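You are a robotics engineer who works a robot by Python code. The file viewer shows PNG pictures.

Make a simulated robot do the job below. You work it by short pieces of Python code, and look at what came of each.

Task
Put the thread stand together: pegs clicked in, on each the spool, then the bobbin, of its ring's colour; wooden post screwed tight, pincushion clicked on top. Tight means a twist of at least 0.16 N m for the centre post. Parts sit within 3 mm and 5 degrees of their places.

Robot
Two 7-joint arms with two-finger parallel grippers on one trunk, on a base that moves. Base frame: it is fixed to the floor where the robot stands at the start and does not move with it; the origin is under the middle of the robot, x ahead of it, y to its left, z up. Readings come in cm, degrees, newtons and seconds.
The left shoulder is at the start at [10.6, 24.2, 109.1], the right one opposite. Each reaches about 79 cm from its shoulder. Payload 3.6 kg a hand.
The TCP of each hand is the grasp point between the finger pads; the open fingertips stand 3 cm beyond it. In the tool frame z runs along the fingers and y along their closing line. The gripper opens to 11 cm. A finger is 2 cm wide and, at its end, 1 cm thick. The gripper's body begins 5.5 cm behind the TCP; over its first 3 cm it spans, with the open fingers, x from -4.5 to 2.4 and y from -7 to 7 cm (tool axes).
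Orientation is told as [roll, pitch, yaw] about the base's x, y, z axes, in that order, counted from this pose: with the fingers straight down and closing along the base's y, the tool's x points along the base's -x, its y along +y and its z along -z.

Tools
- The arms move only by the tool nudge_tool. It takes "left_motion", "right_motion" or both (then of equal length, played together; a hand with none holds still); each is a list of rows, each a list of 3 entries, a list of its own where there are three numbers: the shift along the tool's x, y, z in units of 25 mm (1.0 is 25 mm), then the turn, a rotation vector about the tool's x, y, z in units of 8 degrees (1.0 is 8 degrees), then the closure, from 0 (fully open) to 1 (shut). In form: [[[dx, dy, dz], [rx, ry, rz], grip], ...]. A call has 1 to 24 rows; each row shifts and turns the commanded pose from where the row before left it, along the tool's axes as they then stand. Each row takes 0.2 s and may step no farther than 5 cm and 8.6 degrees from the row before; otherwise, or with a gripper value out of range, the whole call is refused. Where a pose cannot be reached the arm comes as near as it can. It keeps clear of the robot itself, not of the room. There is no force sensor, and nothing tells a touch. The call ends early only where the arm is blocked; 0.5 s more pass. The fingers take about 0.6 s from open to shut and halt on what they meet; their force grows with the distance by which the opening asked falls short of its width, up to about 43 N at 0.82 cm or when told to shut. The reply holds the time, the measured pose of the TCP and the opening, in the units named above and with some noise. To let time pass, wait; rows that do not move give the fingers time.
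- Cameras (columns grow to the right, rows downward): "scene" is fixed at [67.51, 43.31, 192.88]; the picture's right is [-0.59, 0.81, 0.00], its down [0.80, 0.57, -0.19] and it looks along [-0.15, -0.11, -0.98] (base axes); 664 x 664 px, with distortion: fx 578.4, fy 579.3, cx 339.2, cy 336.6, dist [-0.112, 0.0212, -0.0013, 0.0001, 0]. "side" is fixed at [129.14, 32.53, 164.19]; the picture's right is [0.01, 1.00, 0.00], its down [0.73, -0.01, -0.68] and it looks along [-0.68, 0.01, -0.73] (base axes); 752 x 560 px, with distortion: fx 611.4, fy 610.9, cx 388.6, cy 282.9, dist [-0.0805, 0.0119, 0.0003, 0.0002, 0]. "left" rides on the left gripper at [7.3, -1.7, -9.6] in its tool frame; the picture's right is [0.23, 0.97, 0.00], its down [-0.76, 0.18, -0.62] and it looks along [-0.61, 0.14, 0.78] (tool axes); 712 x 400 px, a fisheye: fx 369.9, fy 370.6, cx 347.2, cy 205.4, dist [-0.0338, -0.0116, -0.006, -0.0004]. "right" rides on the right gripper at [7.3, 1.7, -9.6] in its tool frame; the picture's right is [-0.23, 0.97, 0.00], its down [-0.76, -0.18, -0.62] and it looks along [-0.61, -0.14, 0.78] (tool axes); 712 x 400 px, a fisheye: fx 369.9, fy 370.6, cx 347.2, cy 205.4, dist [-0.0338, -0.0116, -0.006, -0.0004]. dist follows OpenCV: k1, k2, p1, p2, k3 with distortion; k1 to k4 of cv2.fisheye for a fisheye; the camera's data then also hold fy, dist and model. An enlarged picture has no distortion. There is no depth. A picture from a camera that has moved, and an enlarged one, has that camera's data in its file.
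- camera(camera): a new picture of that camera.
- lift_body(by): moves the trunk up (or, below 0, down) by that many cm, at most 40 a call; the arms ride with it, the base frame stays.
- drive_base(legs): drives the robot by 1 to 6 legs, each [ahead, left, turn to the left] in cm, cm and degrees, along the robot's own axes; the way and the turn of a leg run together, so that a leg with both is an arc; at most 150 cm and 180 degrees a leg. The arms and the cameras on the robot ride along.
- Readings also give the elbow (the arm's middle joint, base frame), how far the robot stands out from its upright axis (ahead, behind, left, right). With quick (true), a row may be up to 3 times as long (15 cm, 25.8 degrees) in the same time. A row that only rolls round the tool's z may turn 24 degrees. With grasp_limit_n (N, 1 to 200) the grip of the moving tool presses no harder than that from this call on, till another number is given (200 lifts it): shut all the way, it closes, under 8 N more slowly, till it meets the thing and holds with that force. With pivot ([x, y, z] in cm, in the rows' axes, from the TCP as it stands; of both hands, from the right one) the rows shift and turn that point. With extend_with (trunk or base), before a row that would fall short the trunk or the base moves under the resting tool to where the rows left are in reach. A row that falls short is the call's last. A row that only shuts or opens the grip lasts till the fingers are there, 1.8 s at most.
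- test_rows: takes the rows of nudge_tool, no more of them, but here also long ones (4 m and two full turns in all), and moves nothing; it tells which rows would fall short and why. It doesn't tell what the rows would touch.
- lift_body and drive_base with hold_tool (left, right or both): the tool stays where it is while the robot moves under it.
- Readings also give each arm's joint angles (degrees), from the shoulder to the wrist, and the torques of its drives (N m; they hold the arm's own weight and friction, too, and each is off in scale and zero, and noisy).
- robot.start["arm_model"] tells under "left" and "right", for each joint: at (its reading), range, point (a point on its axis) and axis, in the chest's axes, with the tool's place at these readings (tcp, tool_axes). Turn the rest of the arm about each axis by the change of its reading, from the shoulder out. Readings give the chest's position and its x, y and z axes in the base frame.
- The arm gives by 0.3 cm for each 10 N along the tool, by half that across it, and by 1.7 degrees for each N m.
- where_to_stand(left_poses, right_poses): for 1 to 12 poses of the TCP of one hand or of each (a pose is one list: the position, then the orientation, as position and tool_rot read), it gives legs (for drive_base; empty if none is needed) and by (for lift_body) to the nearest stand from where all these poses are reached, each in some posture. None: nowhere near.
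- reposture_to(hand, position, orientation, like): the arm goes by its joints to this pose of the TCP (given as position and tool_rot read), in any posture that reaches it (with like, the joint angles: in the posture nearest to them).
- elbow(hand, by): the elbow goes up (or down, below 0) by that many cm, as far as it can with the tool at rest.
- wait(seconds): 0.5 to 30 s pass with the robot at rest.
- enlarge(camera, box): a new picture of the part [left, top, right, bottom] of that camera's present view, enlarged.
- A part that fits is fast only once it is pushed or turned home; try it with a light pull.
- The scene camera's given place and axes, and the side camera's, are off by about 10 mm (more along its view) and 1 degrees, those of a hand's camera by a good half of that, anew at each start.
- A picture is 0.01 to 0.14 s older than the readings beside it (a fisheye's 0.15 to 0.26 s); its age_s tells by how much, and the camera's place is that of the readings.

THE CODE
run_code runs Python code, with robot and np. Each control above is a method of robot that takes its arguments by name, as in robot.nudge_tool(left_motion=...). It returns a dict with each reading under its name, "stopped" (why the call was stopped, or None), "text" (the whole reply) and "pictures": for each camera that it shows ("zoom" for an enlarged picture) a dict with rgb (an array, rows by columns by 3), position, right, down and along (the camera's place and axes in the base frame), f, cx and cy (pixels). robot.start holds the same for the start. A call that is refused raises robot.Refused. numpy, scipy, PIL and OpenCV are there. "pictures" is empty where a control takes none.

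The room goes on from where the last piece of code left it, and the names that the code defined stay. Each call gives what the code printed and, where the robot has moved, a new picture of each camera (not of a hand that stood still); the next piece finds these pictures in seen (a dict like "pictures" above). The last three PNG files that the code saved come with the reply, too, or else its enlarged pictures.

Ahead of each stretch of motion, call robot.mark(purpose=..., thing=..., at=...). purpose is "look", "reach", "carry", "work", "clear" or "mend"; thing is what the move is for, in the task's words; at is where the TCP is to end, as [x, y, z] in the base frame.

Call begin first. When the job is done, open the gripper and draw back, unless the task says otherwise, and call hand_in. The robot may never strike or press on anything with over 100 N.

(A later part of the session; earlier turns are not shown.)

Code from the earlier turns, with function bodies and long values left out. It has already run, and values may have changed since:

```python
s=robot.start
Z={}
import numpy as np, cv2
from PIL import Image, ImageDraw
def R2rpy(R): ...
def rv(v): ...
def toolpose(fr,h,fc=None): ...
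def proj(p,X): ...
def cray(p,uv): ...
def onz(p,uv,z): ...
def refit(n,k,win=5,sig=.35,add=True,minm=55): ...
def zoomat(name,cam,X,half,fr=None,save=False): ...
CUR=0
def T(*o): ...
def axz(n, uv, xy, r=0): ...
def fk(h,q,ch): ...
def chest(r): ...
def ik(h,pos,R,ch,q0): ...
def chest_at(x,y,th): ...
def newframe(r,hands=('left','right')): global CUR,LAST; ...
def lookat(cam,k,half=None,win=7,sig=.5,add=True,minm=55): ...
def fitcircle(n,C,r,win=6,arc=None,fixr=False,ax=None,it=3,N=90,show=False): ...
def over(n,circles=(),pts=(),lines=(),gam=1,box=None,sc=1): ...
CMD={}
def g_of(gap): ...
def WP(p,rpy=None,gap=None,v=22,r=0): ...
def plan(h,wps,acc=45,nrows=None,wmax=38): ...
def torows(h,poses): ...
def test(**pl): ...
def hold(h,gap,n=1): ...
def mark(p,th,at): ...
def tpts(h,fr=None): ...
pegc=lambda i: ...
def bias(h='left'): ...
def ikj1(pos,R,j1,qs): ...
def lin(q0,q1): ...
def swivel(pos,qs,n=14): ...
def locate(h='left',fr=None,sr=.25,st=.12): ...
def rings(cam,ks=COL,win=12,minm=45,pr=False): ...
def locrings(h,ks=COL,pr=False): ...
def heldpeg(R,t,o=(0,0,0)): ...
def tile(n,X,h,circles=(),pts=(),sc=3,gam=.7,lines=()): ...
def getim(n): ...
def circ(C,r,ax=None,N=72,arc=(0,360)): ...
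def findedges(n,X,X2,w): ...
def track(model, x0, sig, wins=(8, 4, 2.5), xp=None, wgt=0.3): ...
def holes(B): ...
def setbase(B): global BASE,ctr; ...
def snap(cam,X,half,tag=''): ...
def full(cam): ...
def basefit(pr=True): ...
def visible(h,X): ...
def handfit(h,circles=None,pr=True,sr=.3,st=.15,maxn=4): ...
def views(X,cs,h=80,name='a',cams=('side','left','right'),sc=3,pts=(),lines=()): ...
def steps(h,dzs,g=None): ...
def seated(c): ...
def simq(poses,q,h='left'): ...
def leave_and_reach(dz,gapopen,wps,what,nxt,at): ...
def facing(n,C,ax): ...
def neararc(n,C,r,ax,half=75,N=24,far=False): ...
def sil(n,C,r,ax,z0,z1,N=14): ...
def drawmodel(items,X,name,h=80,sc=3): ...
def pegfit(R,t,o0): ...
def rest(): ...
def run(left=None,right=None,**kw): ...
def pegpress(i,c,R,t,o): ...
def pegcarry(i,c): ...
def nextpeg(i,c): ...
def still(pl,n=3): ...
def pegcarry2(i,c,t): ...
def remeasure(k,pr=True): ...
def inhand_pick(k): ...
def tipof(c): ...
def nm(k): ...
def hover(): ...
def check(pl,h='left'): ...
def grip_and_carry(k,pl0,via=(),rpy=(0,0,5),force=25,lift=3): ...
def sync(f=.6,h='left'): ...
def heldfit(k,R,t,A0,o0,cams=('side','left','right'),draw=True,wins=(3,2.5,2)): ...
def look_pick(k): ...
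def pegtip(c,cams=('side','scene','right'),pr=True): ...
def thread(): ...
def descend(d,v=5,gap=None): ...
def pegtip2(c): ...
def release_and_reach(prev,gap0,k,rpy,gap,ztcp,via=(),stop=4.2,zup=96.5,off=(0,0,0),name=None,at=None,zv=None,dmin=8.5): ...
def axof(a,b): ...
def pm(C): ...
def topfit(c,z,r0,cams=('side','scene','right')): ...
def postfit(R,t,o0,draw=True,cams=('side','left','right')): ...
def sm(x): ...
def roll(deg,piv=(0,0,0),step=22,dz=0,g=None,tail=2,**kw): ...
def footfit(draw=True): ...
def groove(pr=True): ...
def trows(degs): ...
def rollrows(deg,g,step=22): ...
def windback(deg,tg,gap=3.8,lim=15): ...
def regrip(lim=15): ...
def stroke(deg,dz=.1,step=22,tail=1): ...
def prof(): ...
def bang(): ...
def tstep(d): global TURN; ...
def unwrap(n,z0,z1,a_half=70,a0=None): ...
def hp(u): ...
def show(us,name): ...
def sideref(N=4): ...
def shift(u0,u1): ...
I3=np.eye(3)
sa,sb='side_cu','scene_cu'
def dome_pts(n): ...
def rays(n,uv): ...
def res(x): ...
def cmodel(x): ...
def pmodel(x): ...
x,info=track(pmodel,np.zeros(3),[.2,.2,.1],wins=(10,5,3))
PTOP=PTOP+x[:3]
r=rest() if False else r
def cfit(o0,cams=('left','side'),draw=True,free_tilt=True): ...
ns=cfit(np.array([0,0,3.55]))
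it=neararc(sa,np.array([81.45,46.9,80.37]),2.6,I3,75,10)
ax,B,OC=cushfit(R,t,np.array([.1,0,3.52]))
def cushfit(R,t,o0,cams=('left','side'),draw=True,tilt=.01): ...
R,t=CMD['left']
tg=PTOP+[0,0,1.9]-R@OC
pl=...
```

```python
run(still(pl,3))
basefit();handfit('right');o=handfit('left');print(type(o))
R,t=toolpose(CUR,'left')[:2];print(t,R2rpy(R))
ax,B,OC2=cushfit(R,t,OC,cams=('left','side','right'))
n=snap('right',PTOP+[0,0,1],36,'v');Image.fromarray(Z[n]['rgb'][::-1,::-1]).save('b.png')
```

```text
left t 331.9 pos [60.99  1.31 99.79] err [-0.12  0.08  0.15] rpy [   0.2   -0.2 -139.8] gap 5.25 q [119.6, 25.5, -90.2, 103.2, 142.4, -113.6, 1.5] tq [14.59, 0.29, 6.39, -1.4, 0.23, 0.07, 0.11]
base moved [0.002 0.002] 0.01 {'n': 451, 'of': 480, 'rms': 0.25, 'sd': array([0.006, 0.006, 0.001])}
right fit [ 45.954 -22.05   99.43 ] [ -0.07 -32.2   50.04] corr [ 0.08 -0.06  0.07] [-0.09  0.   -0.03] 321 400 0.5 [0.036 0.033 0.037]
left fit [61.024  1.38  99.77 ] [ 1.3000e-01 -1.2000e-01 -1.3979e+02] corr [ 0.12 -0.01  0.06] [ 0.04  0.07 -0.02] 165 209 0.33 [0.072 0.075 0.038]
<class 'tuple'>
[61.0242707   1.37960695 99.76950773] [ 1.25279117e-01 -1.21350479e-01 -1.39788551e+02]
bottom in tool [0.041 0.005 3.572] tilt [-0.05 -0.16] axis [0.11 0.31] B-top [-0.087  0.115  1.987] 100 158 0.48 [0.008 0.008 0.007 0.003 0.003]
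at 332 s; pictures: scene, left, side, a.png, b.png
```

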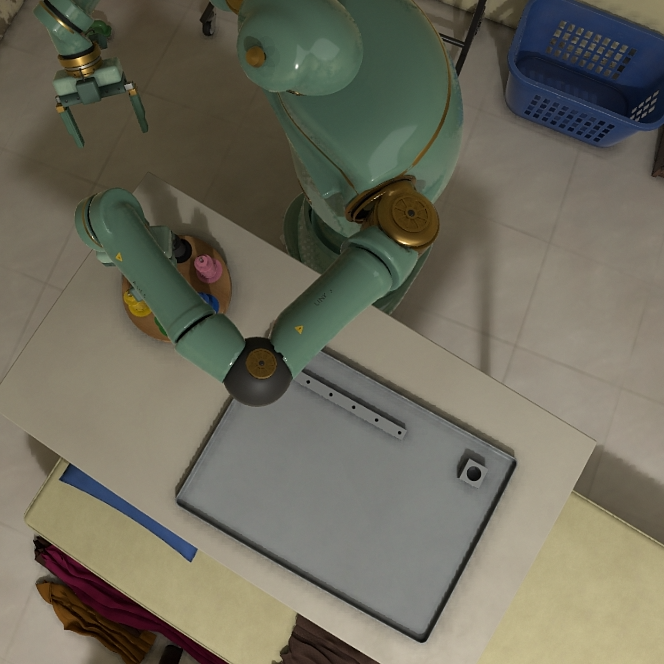

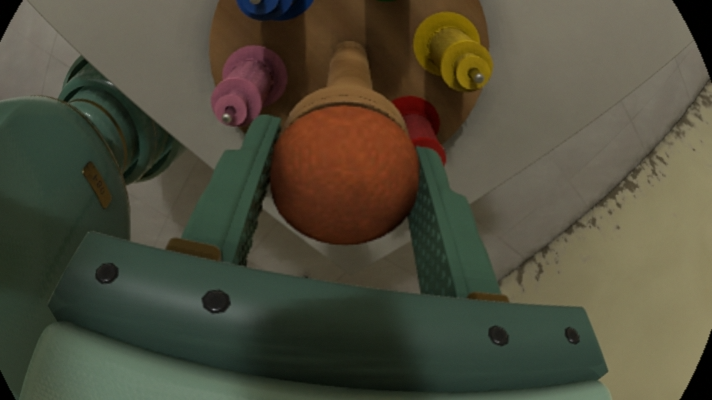

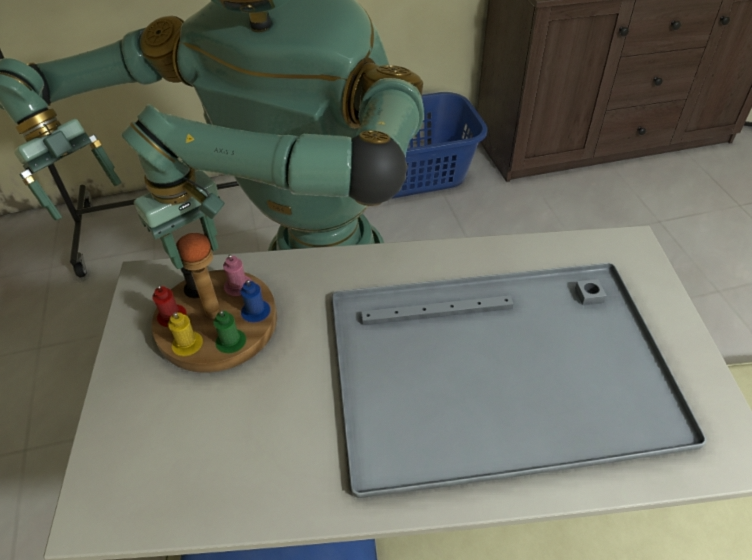

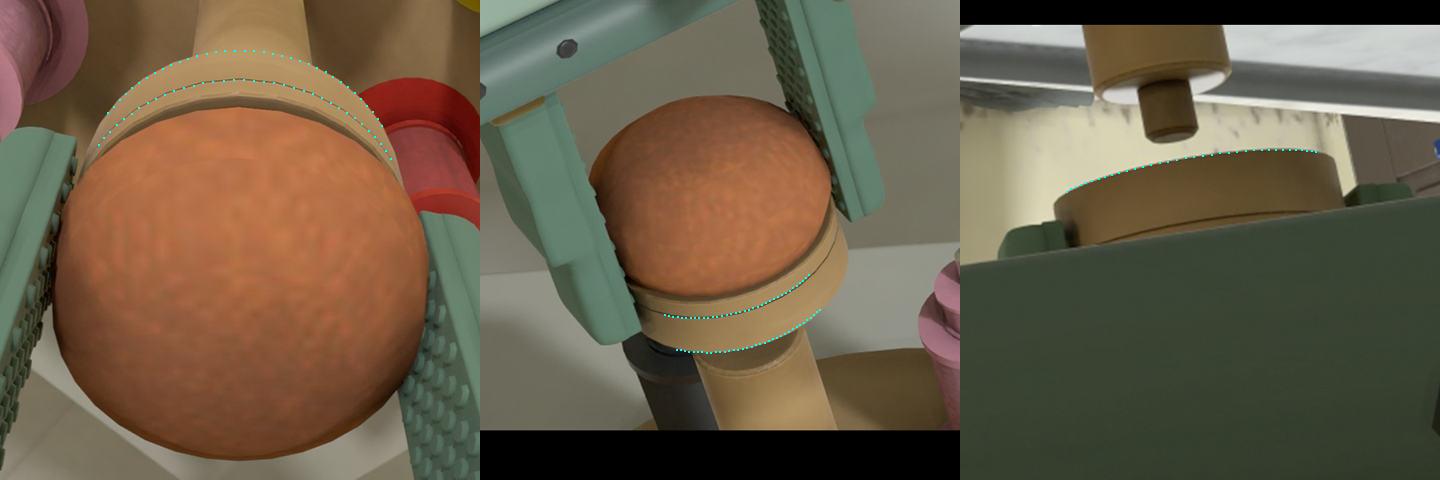

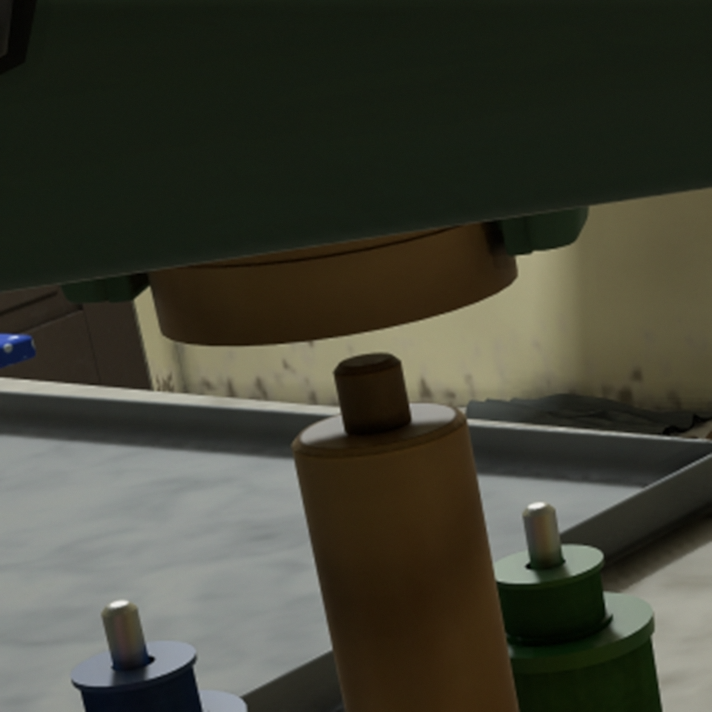

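```python
OC=OC2.copy()
R,t=CMD['left'];d=PTOP+[0,0,1.2]-B
pl=[(R,t+d*[.7,.7,.5],1.0),(R,t+d,1.0)]
run(still(pl,2))
handfit('right',pr=False);handfit('left')
R,t=toolpose(CUR,'left')[:2]
ax,B,OC2=cushfit(R,t,OC,cams=('left','side','right'))
print(CMD['left'][1])
```

```text
left t 332.8 pos [61.18  1.2  98.83] err [-0.01  0.08 -0.03] rpy [   0.2   -0.2 -139.8] gap 5.25 q [118.4, 25.3, -90.3, 103.0, 140.8, -113.0, 1.2] tq [14.97, -0.03, 6.32, -1.05, 0.25, 0.11, 0.16]
left fit [61.218  1.209 98.874] [ 1.1000e-01 -1.6000e-01 -1.3975e+02] corr [0.05 0.02 0.06] [0.04 0.01 0.05] 165 201 0.31 [0.063 0.071 0.03 ]
bottom in tool [0.046 0.004 3.562] tilt [-0.01  0.08] axis [-0.02  0.15] B-top [ 0.108 -0.053  1.102] 116 147 0.52 [0.009 0.008 0.008 0.003 0.004]
[61.18958931  1.11872611 98.85452279]
at 333 s; pictures: scene, left, side, a.png
```

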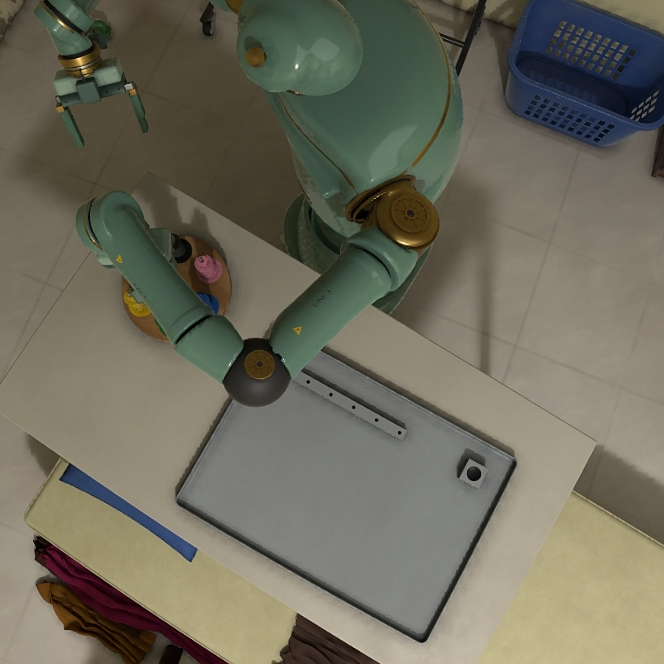

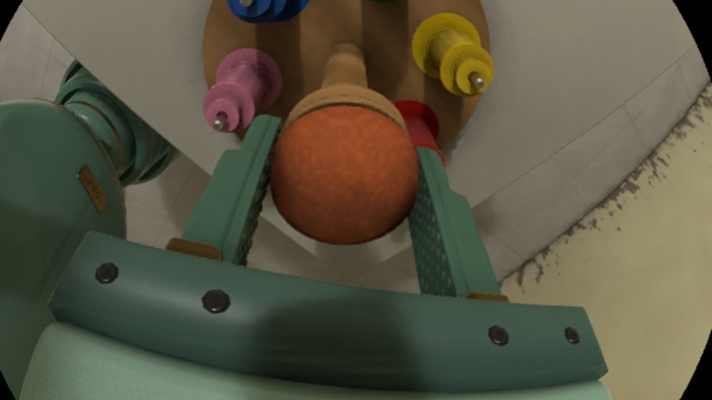

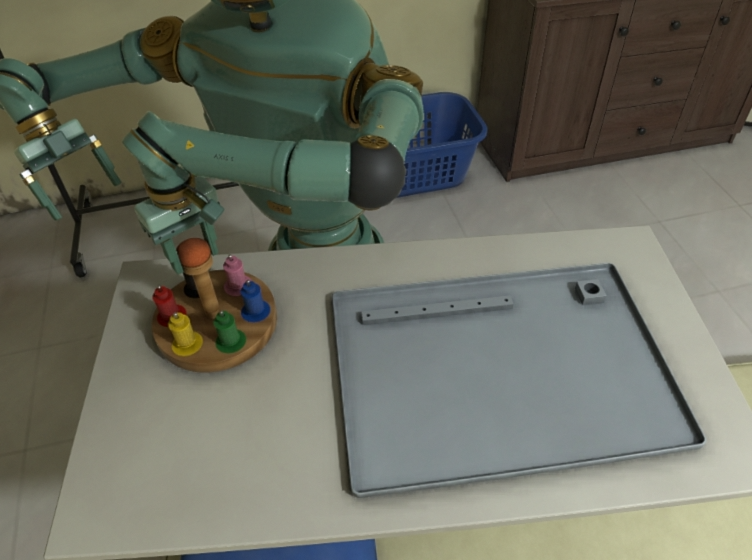

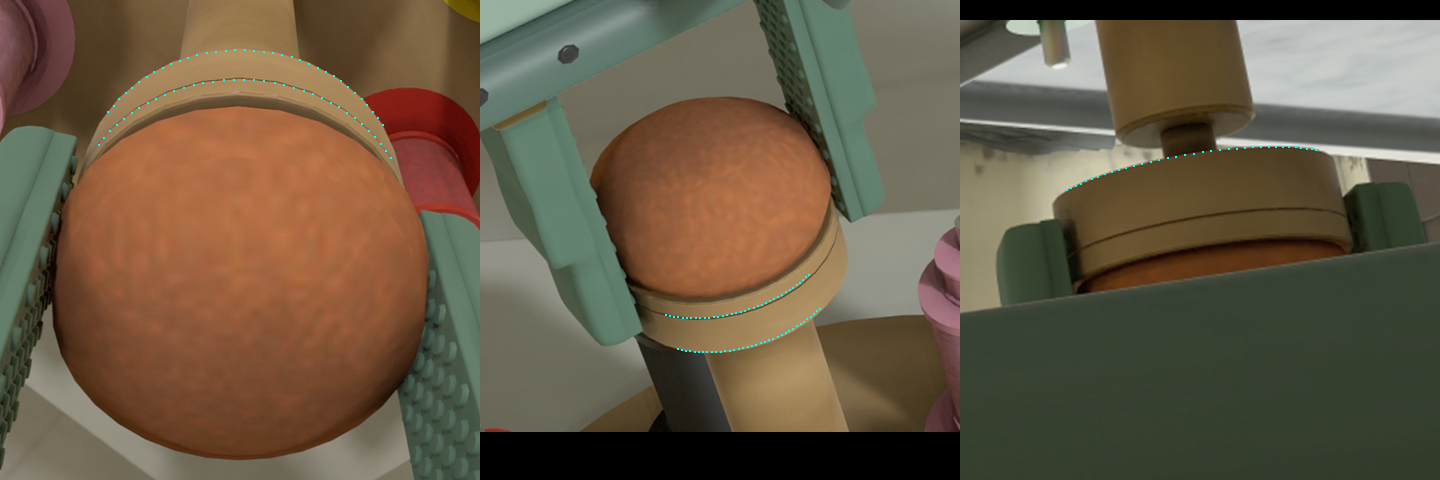

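```python
R,t=CMD['left'];d=np.array([-.075,.04,0])
pl=[(R,t+d+[0,0,-.03],1.0),(R,t+d+[0,0,-.2],1.0),(R,t+d+[0,0,-.4],1.0),(R,t+d+[0,0,-.6],1.0)]
run(still(pl,2))
basefit();handfit('right',pr=False);handfit('left')
R,t=toolpose(CUR,'left')[:2]
ax,B,OC2=cushfit(R,t,OC,cams=('left','side','right'))
print(CMD['left'][1])
```

```text
left t 334.1 pos [61.09  1.22 98.14] err [-0.02  0.06 -0.11] rpy [ 1.000e-01 -2.000e-01 -1.399e+02] gap 5.25 q [117.5, 25.3, -90.5, 103.5, 139.6, -112.4, 1.3] tq [14.35, -0.18, 6.63, -1.37, 0.19, 0.2, 0.14]
base moved [0. 0.] -0.0 {'n': 454, 'of': 490, 'rms': 0.26, 'sd': array([0.006, 0.006, 0.001])}
left fit [61.088  1.209 98.105] [   0.17   -0.17 -139.75] corr [ 0.01 -0.06  0.11] [-0.   -0.01 -0.04] 172 218 0.41 [0.057 0.069 0.023]
bottom in tool [ 6.200e-02 -1.000e-03  3.518e+00] tilt [0.02 0.14] axis [-0.08  0.13] B-top [-0.011 -0.042  0.376] 130 174 0.39 [0.007 0.008 0.006 0.003 0.003]
[61.11458931  1.15872611 98.25452279]
at 334 s; pictures: scene, left, side, a.png
```

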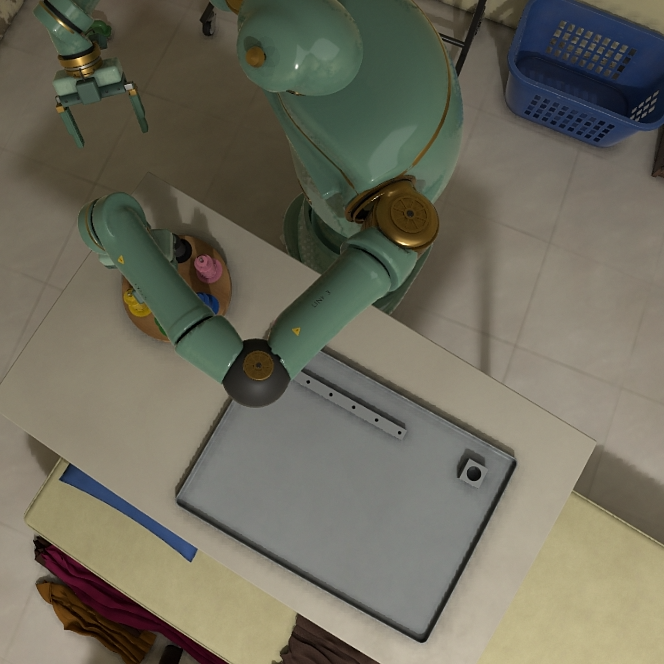

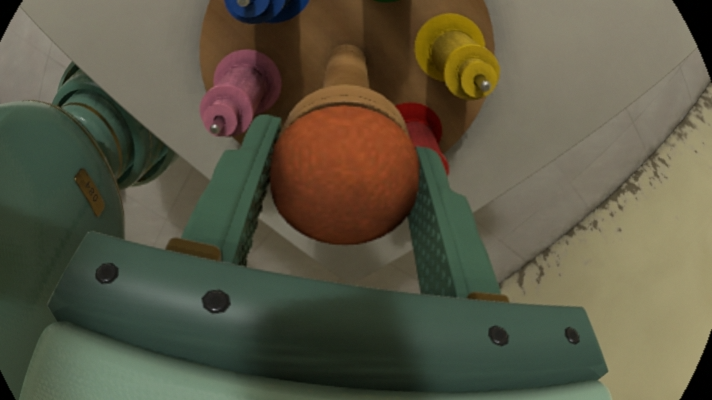

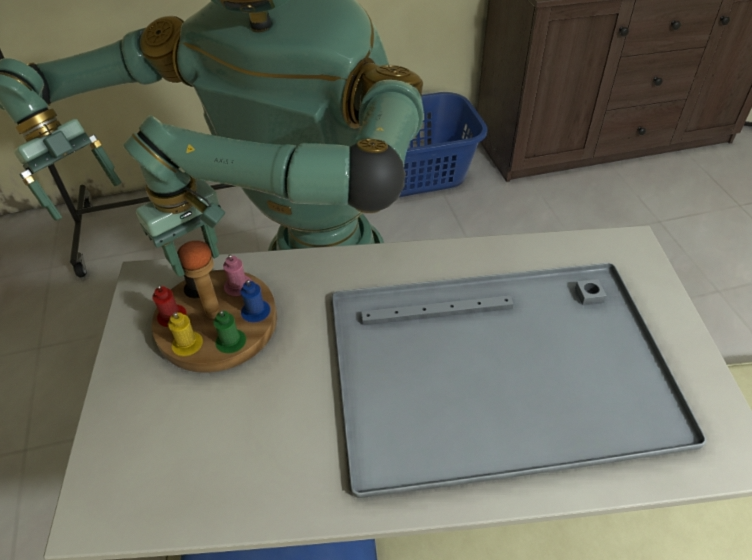

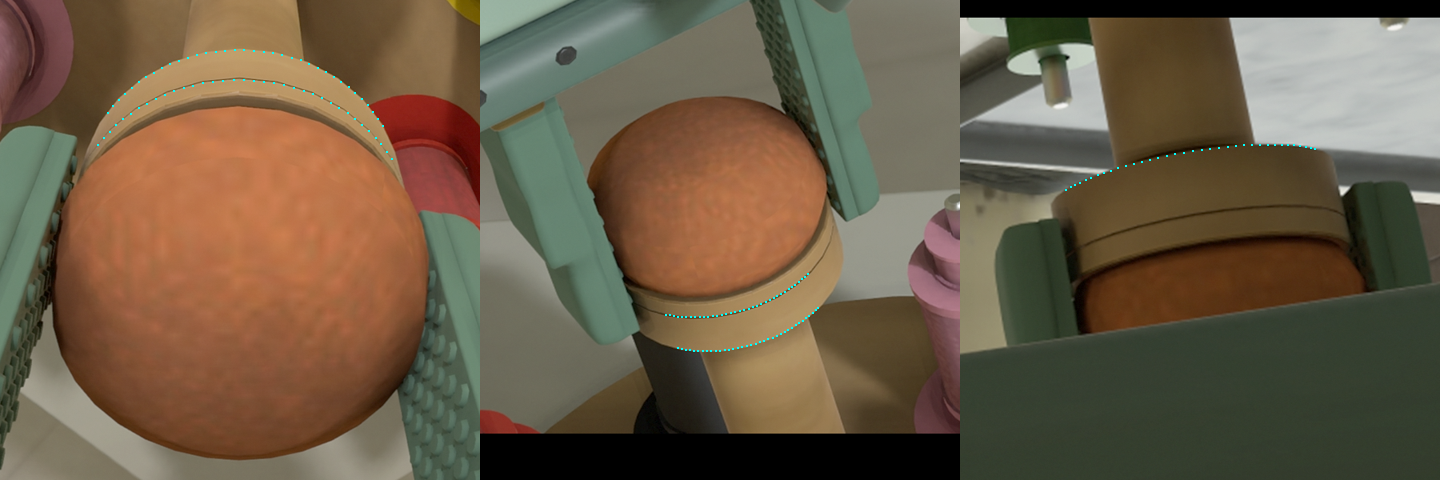

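```python
R,t=CMD['left'];mark('work','pincushion',[t[0],t[1],97.75])
CMD['left']=(R,t);pl=[(R,t+[0,.03,-z],1.0) for z in(.25,.5,.72,.94,1.15)]
run(still(pl,2))
basefit();handfit('right',pr=False);handfit('left')
R,t=toolpose(CUR,'left')[:2]
ax,B,OC2=cushfit(R,t,OC,cams=('left','side','right'))
print(CMD['left'][1])
```

```text
left t 335.6 pos [61.14  1.14 97.81] err [ 0.02 -0.05  0.71] rpy [ 1.000e-01 -1.000e-01 -1.399e+02] gap 5.25 q [117.0, 25.3, -90.6, 103.4, 139.1, -112.3, 1.0] tq [7.94, -1.63, 1.46, -0.03, -0.03, 0.36, 0.16]
base moved [-0.    -0.001] 0.0 {'n': 450, 'of': 476, 'rms': 0.25, 'sd': array([0.006, 0.006, 0.001])}
left fit [61.141  1.193 97.83 ] [-3.0000e-02 -5.0000e-02 -1.3981e+02] corr [0.09 0.03 0.09] [0.01 0.06 0.02] 157 196 0.31 [0.066 0.067 0.036]
bottom in tool [4.300e-02 3.000e-03 3.569e+00] tilt [-0.03  0.03] axis [0.01 0.01] B-top [ 0.028 -0.058  0.051] 105 152 0.51 [0.008 0.008 0.008 0.003 0.004]
[61.11458931  1.18872611 97.10452279]
at 336 s; pictures: scene, left, side, a.png
```

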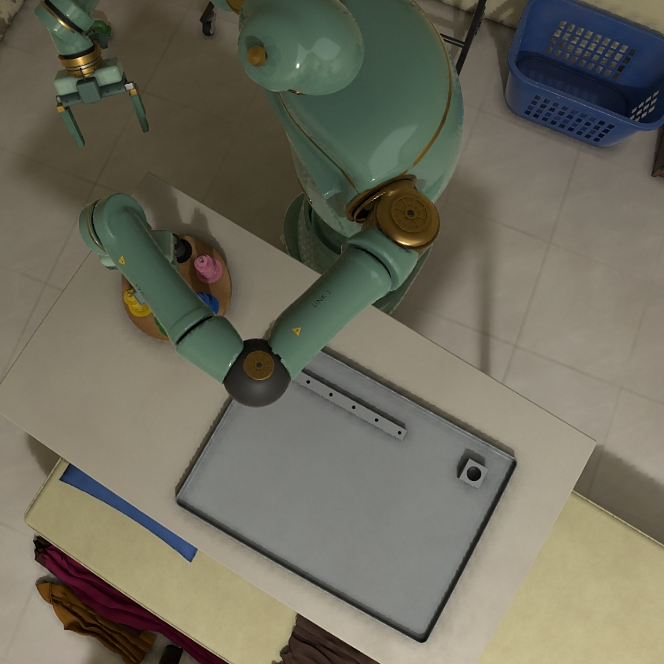

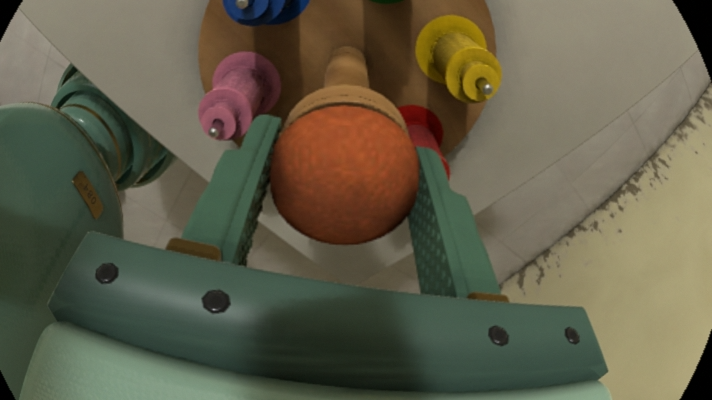

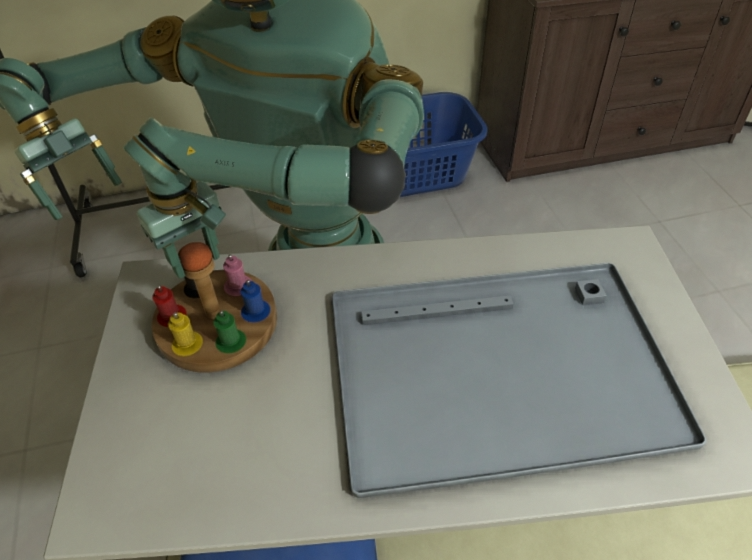

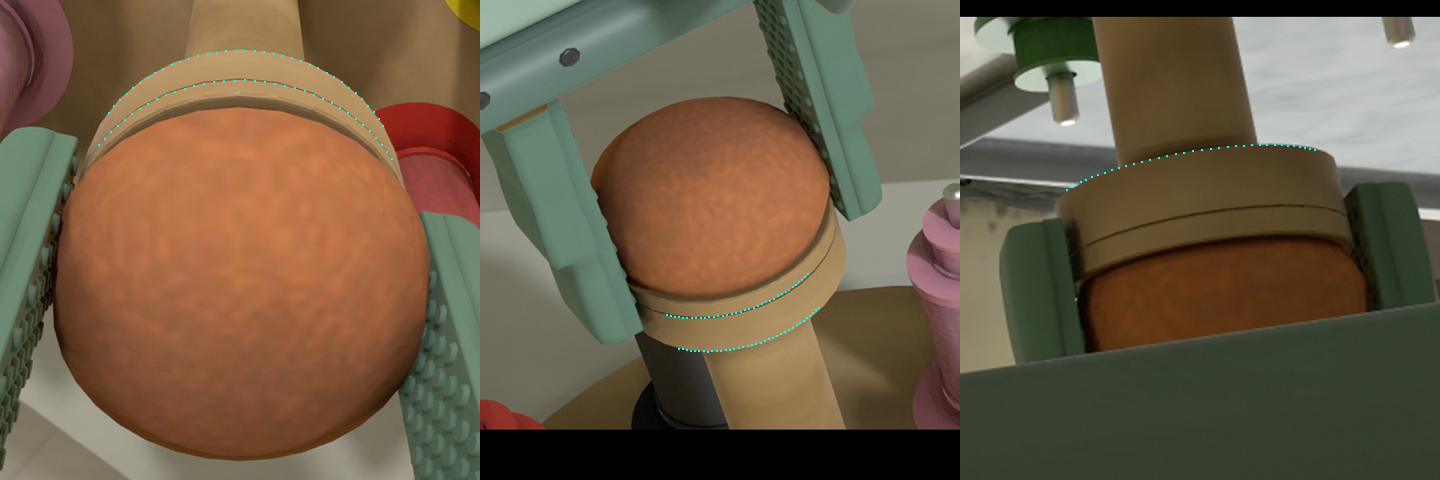

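```python
B_press=B.copy()
R,t=CMD['left'];mark('work','pincushion',[t[0],t[1],98.25])
run([(R,t+[0,0,.35],1.0),(R,t+[0,0,.65],1.0)],quiet=True)
R,t=CMD['left']
run([(R,t,1.0)]*2+[(R,t+[0,0,z],1.0) for z in(.17,.34,.5,.5,.5)],grasp_limit_n=2)
basefit();handfit('right',pr=False);handfit('left')
R,t=toolpose(CUR,'left')[:2]
ax,B,OC2=cushfit(R,t,R.T@(B_press+[0,0,.1]-t),cams=('left','side','right'))
print(CMD['left'][1],B-B_press)
```

```text
left t 337.8 pos [61.11  1.2  98.19] err [-0.01  0.01 -0.07] rpy [  -0.    -0.2 -139.8] gap 5.28 q [117.7, 25.3, -90.5, 103.3, 139.9, -112.5, 1.1] tq [15.35, -0.7, 6.44, -0.79, 0.26, 0.11, 0.2]
base moved [0.002 0.003] -0.02 {'n': 454, 'of': 486, 'rms': 0.25, 'sd': array([0.006, 0.006, 0.001])}
left fit [61.188  1.168 98.222] [ 3.0000e-02 -1.3000e-01 -1.3974e+02] corr [-0.01 -0.08  0.02] [ 0.08 -0.03  0.04] 160 204 0.36 [0.06  0.07  0.028]
bottom in tool [ 4.2e-02 -1.0e-03  3.6e+00] tilt [-0.03  0.56] axis [-0.37 -0.23] B-top [ 0.07  -0.088  0.411] 111 145 0.47 [0.008 0.008 0.01  0.003 0.004]
[61.11458931  1.18872611 98.25452279] [ 0.04177952 -0.02938101  0.36038602]
at 338 s; pictures: scene, left, side, a.png
```

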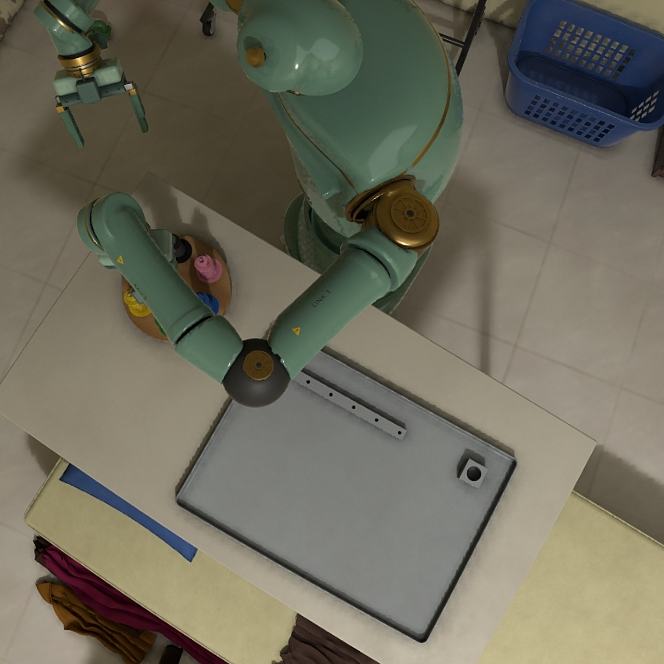

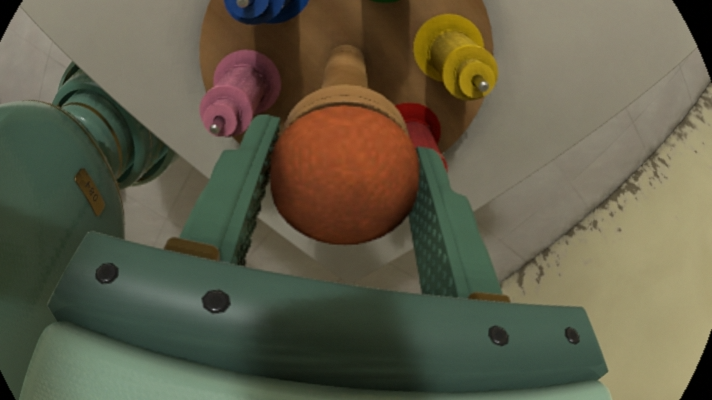

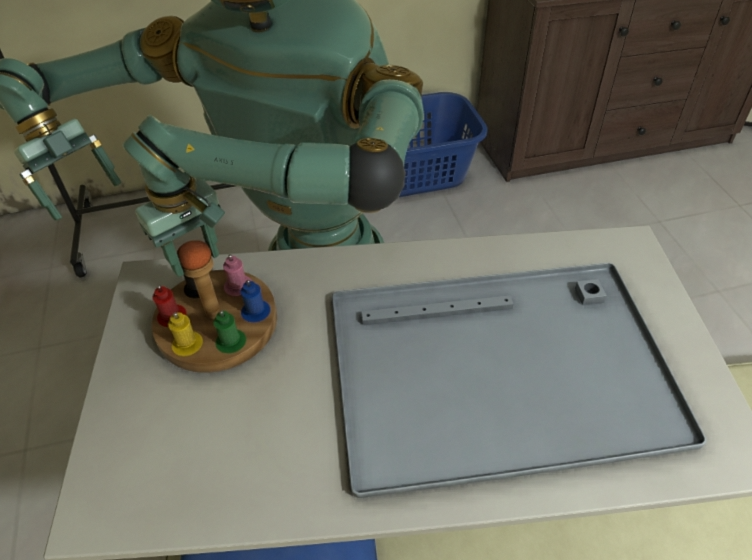

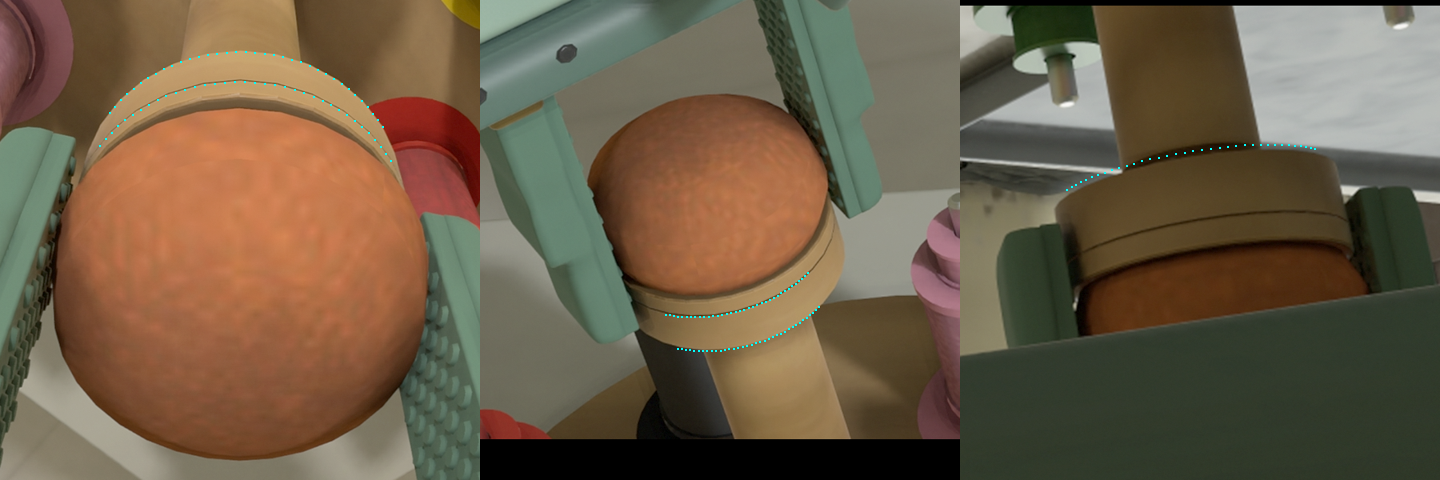

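```python
R,t=CMD['left'];mark('mend','pincushion',[t[0],t[1],99.3])
run([(R,t,1.0)]*2+still([(R,t+[-.02,.04,z],1.0) for z in(.35,.75,1.05)],2),grasp_limit_n=200)
basefit();handfit('right',pr=False);handfit('left')
R,t=toolpose(CUR,'left')[:2]
ax,B,OC2=cushfit(R,t,OC,cams=('left','side','right'))
print(CMD['left'][1])
n=snap('right',PTOP+[0,0,.5],24,'v');Image.fromarray(Z[n]['rgb'][::-1,::-1]).save('b.png')
```

```text
left t 339.3 pos [61.21  1.22 99.16] err [ 0.11 -0.01 -0.14] rpy [  -0.    -0.2 -139.8] gap 5.15 q [119.1, 25.2, -90.4, 102.7, 141.7, -113.3, 1.1] tq [14.26, -0.8, 6.59, -1.58, 0.24, 0.14, 0.17]
base moved [-0. -0.] -0.0 {'n': 453, 'of': 476, 'rms': 0.26, 'sd': array([0.006, 0.006, 0.001])}
left fit [61.217  1.215 99.25 ] [-5.0000e-02 -2.1000e-01 -1.3976e+02] corr [ 0.03 -0.01  0.03] [ 0.01 -0.01  0.09] 174 216 0.41 [0.069 0.073 0.029]
bottom in tool [ 5.800e-02 -1.000e-03  3.523e+00] tilt [-0.    0.01] axis [0.19 0.09] B-top [ 0.104 -0.029  1.516] 119 162 0.51 [0.008 0.008 0.007 0.003 0.003]
[61.09458931  1.22872611 99.30452279]
at 339 s; pictures: scene, left, side, a.png, b.png
```

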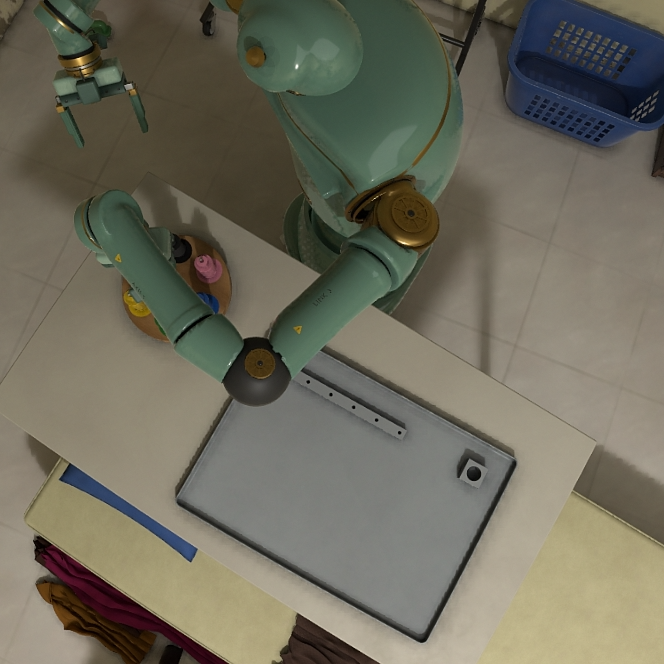

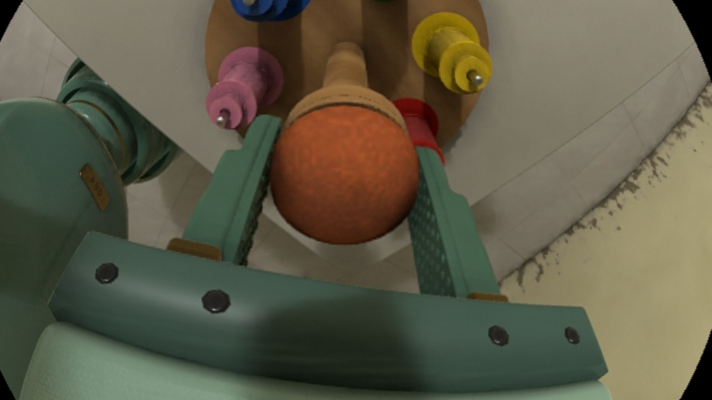

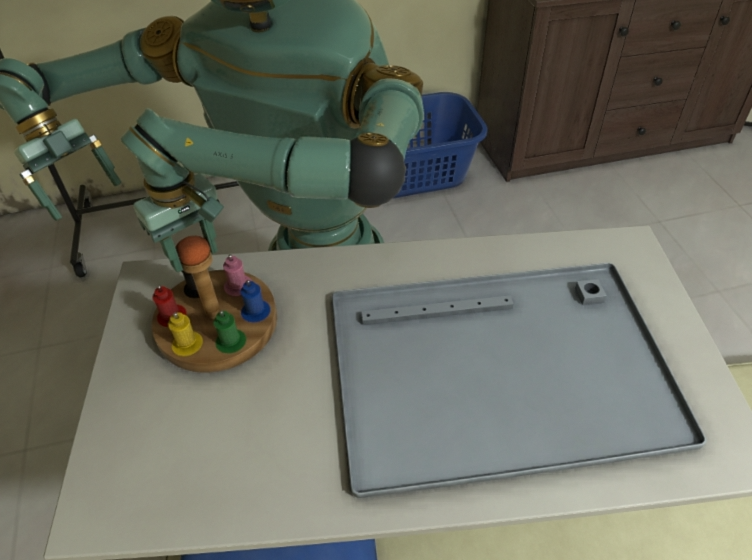

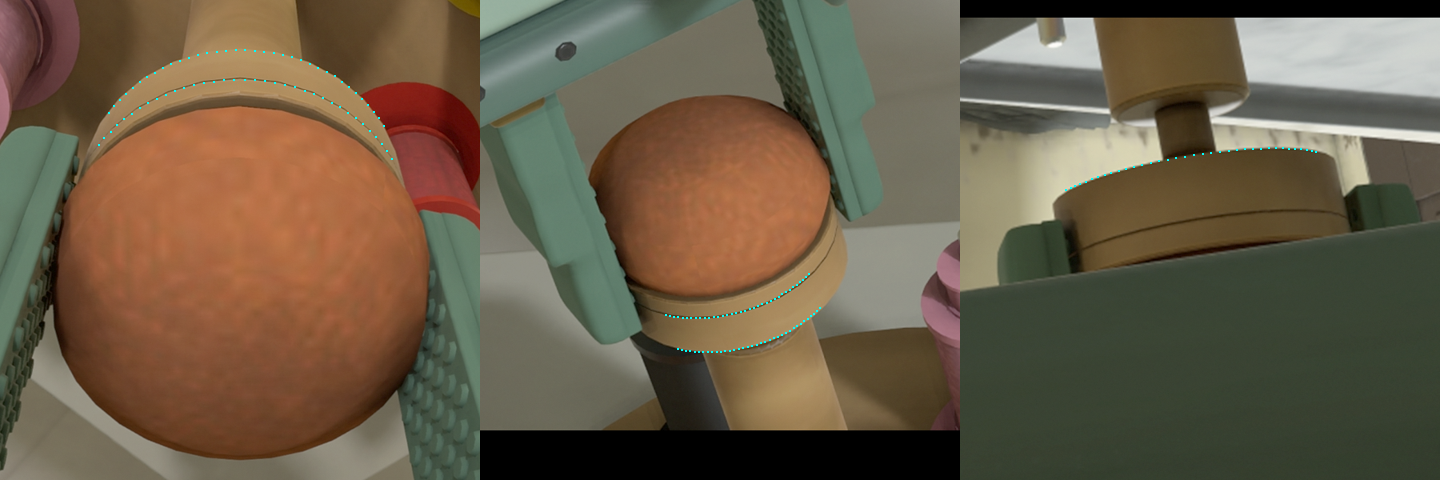

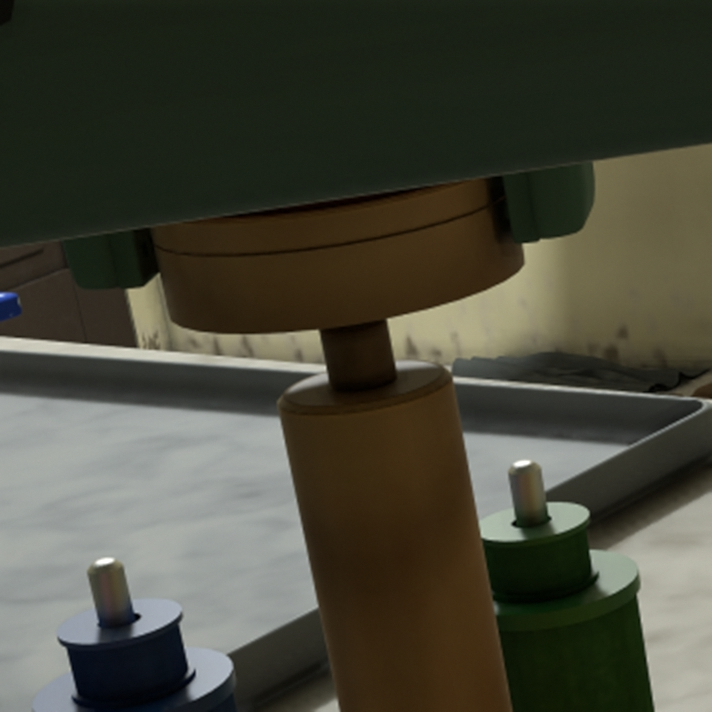

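```python
p0=dict(s['pictures']['right']);p0['cam']='right';p0['fr']=CUR
u,v=proj(p0,PTOP-[0,0,1])[0];BOXR=[int(u-34),int(v-34),int(u+34),int(v+34)]
p0=dict(s['pictures']['side']);p0['cam']='side';p0['fr']=CUR
u,v=proj(p0,PTOP+[0,0,1])[0];BOXS=[int(u-40),int(v-30),int(u+40),int(v+30)]
REF={}
def keep(name,N=3):
    REF[name]=tuple(np.mean([robot.enlarge(camera=c,box=b)['pictures']['zoom']['rgb'].astype(float) for i in range(N)],0) for c,b in(('right',BOXR),('side',BOXS)))
R,t=CMD['left'];mark('work','pincushion',[61.08,1.23,97.75])
pl=[(R,np.array([61.07,1.23,z]),1.0) for z in(99.05,98.8,98.55,98.25,97.95,97.65,97.35,97.1)]
run(still(pl,1))
handfit('right',pr=False);handfit('left',pr=False);R,t=toolpose(CUR,'left')[:2]
ax,B,OC2=cushfit(R,t,OC,cams=('left','side','right'),draw=False);keep('p23')
assert B[2]-PTOP[2]<.3
R,t=CMD['left']
run(still([(R,t-[0,0,z],1.0) for z in(.2,.4)],2))
basefit();handfit('right',pr=False);handfit('left',pr=False);R,t=toolpose(CUR,'left')[:2]
ax,B,OC2=cushfit(R,t,OC,cams=('left','side','right'));keep('p36')
Image.fromarray(np.hstack([REF[k][0][::-1,::-1] for k in('p23','p36')]).astype(np.uint8)).save('b.png')
```

```text
left t 341.2 pos [61.09  1.23 97.88] err [0.02 0.   0.78] rpy [ 1.000e-01  0.000e+00 -1.398e+02] gap 5.15 q [117.1, 25.4, -90.7, 103.6, 139.0, -112.1, 1.0] tq [8.05, -1.63, 1.07, 0.23, 0.17, 0.32, 0.19]
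bottom in tool [4.600e-02 3.000e-03 3.558e+00] tilt [ 0.04 -0.35] axis [0.21 0.22] B-top [ 0.004 -0.05   0.051] 101 155 0.47 [0.008 0.008 0.007 0.003 0.004]
left t 342.1 pos [61.09  1.23 97.88] err [ 0.02 -0.    1.18] rpy [ 0.000e+00  1.000e-01 -1.398e+02] gap 5.15 q [117.1, 25.2, -90.8, 103.3, 139.0, -112.1, 0.9] tq [4.25, -2.77, -1.05, 1.28, 0.37, 0.96, 0.19]
base moved [0. 0.] 0.01 {'n': 453, 'of': 484, 'rms': 0.25, 'sd': array([0.006, 0.006, 0.001])}
bottom in tool [4.800e-02 1.000e-03 3.549e+00] tilt [-0.   -0.25] axis [0.1  0.14] B-top [ 0.011 -0.05   0.046] 104 158 0.47 [0.008 0.008 0.007 0.003 0.003]
at 342 s; pictures: scene, left, side, a.png, b.png
```

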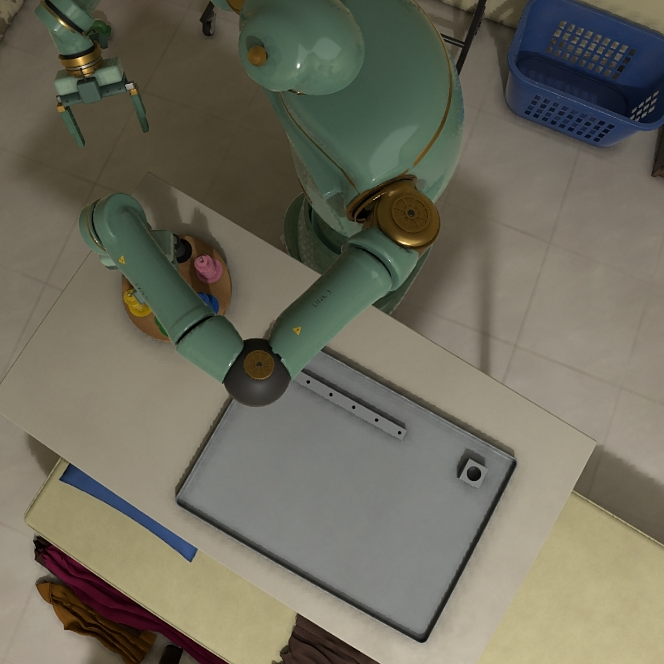

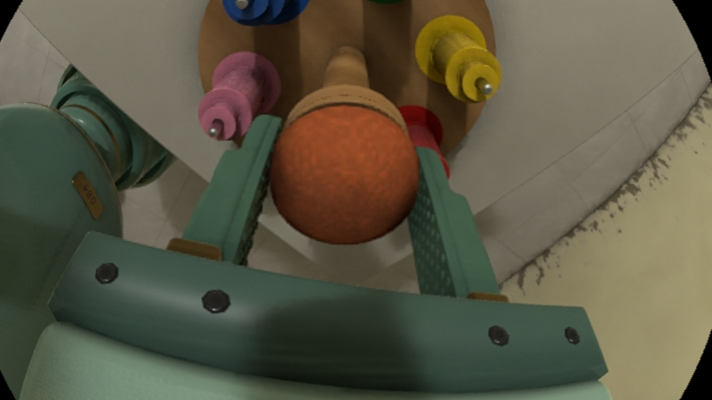

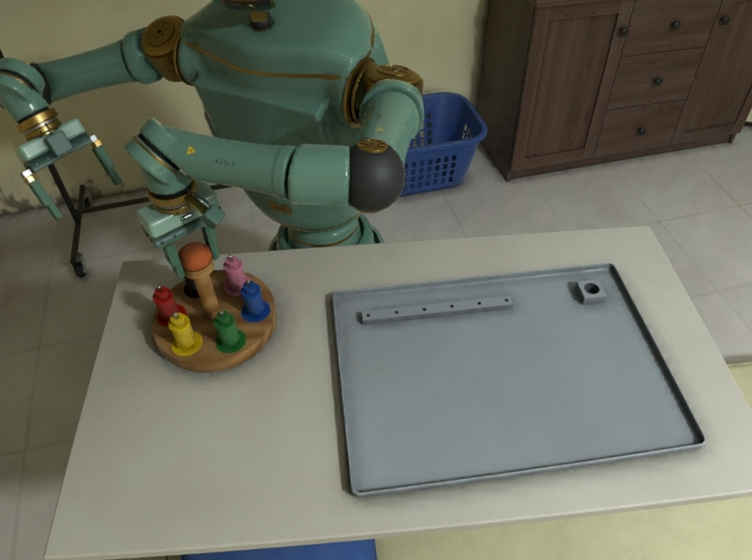

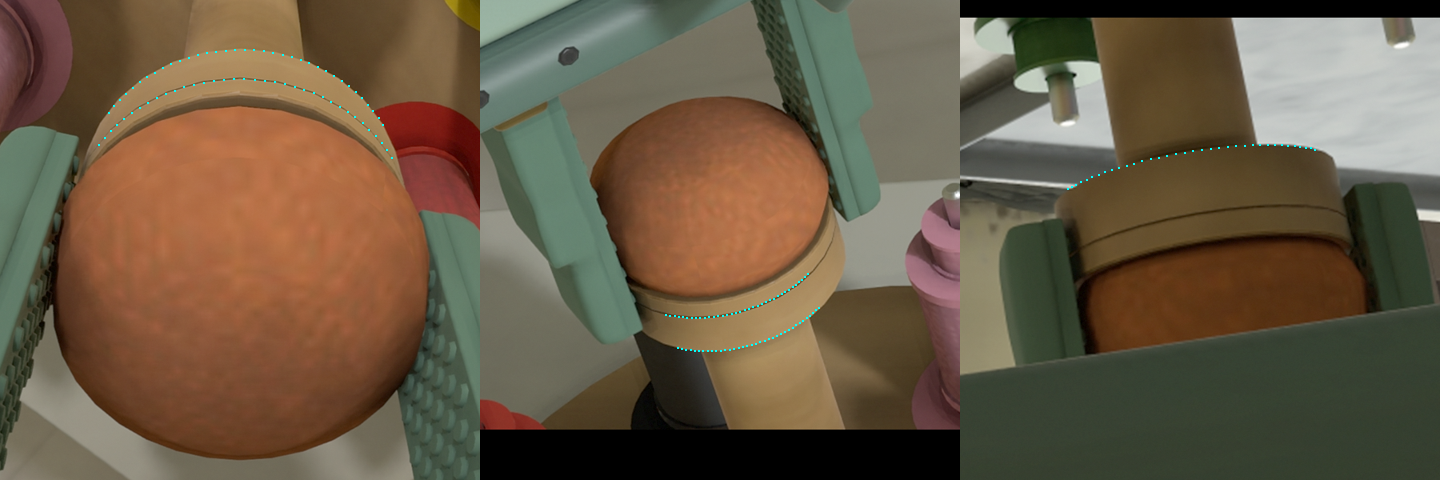

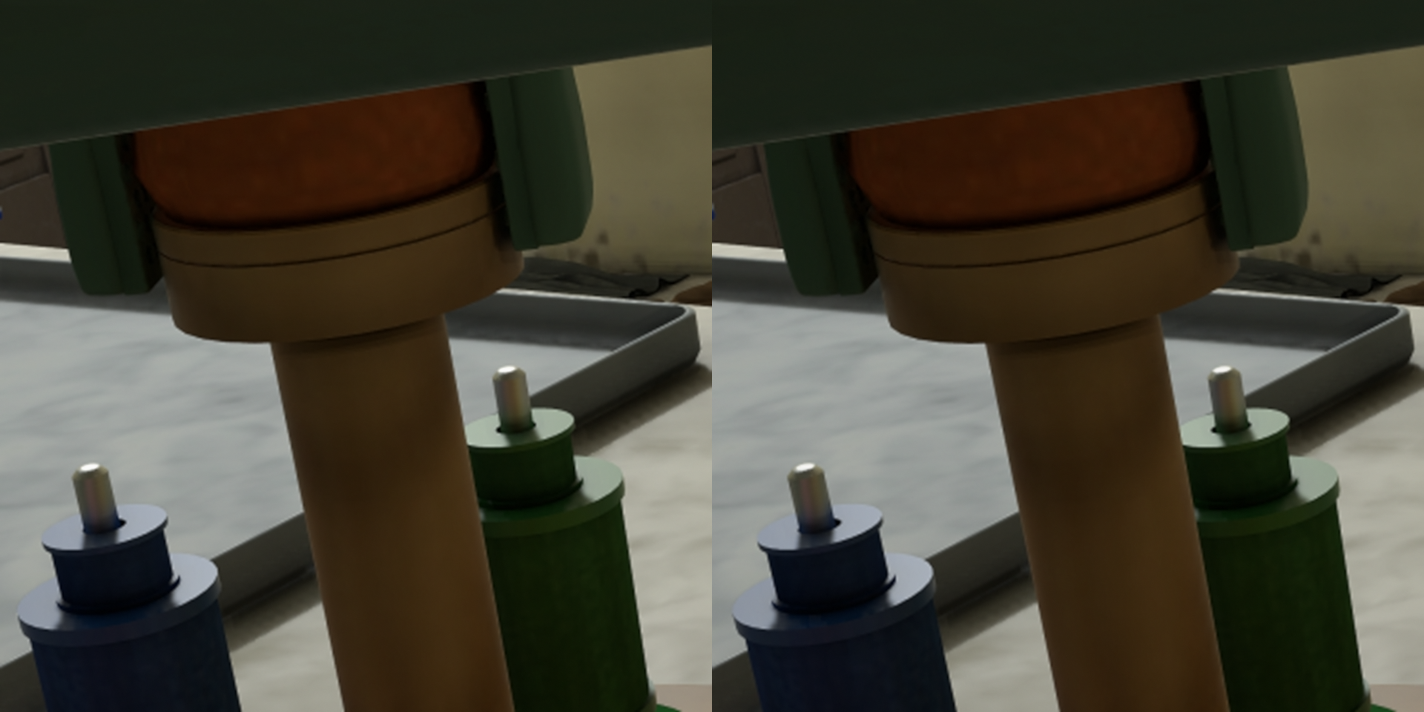

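```python
B_press=B.copy()
R,t=CMD['left'];mark('work','pincushion',[t[0],t[1],98.15])
run([(R,np.r_[t[:2],z],1.0) for z in(97.05,97.4,97.7)])
R,t=CMD['left']
run([(R,t,1.0)]*5,grasp_limit_n=1)
def state(name):
    handfit('right',pr=False);handfit('left',pr=False);R,t=toolpose(CUR,'left')[:2];print('hand',t.round(2))
    ax,B,o=cushfit(R,t,R.T@(B_press-t),cams=('left','side','right'));keep(name);return B
B=state('rel')
R,t=CMD['left']
run(still([(R,t+[0,0,z],1.0) for z in(.12,.25)],2))
B=state('pull1')
Image.fromarray(np.hstack([REF[k][0][::-1,::-1] for k in('rel','pull1')]).astype(np.uint8)).save('b.png')
```

```text
left t 343.0 pos [61.1   1.23 97.88] err [ 0.03 -0.    0.18] rpy [ 0.000e+00  1.000e-01 -1.399e+02] gap 5.15 q [117.4, 25.3, -90.8, 103.8, 139.2, -112.0, 1.1] tq [12.77, -0.76, 5.58, -0.63, 0.3, 0.39, 0.19]
left t 344.4 pos [61.08  1.23 97.84] err [0.01 0.   0.14] rpy [ 1.000e-01  2.000e-01 -1.399e+02] gap 5.3 q [117.4, 25.3, -90.9, 103.8, 139.0, -112.0, 1.1] tq [12.82, -0.26, 5.49, -0.78, 0.21, 0.11, 0.15]
hand [61.09  1.24 97.81]
bottom in tool [4.200e-02 1.000e-03 3.549e+00] tilt [ 0.05 -0.47] axis [0.14 0.24] B-top [-0.009 -0.004  0.048] 105 143 0.39 [0.008 0.009 0.007 0.003 0.003]
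left t 345.2 pos [61.08  1.22 97.84] err [ 0.01 -0.01 -0.11] rpy [  -0.     0.2 -139.9] gap 5.3 q [117.5, 25.2, -91.0, 103.8, 139.2, -112.1, 1.2] tq [15.59, -0.79, 7.67, -1.64, 0.34, 0.36, 0.14]
hand [61.13  1.2  97.84]
bottom in tool [0.044 0.    3.543] tilt [-0.01 -0.02] axis [-0.18 -0.14] B-top [ 0.035 -0.042  0.091] 102 136 0.51 [0.009 0.008 0.009 0.003 0.004]
at 345 s; pictures: scene, side, a.png, b.png
```

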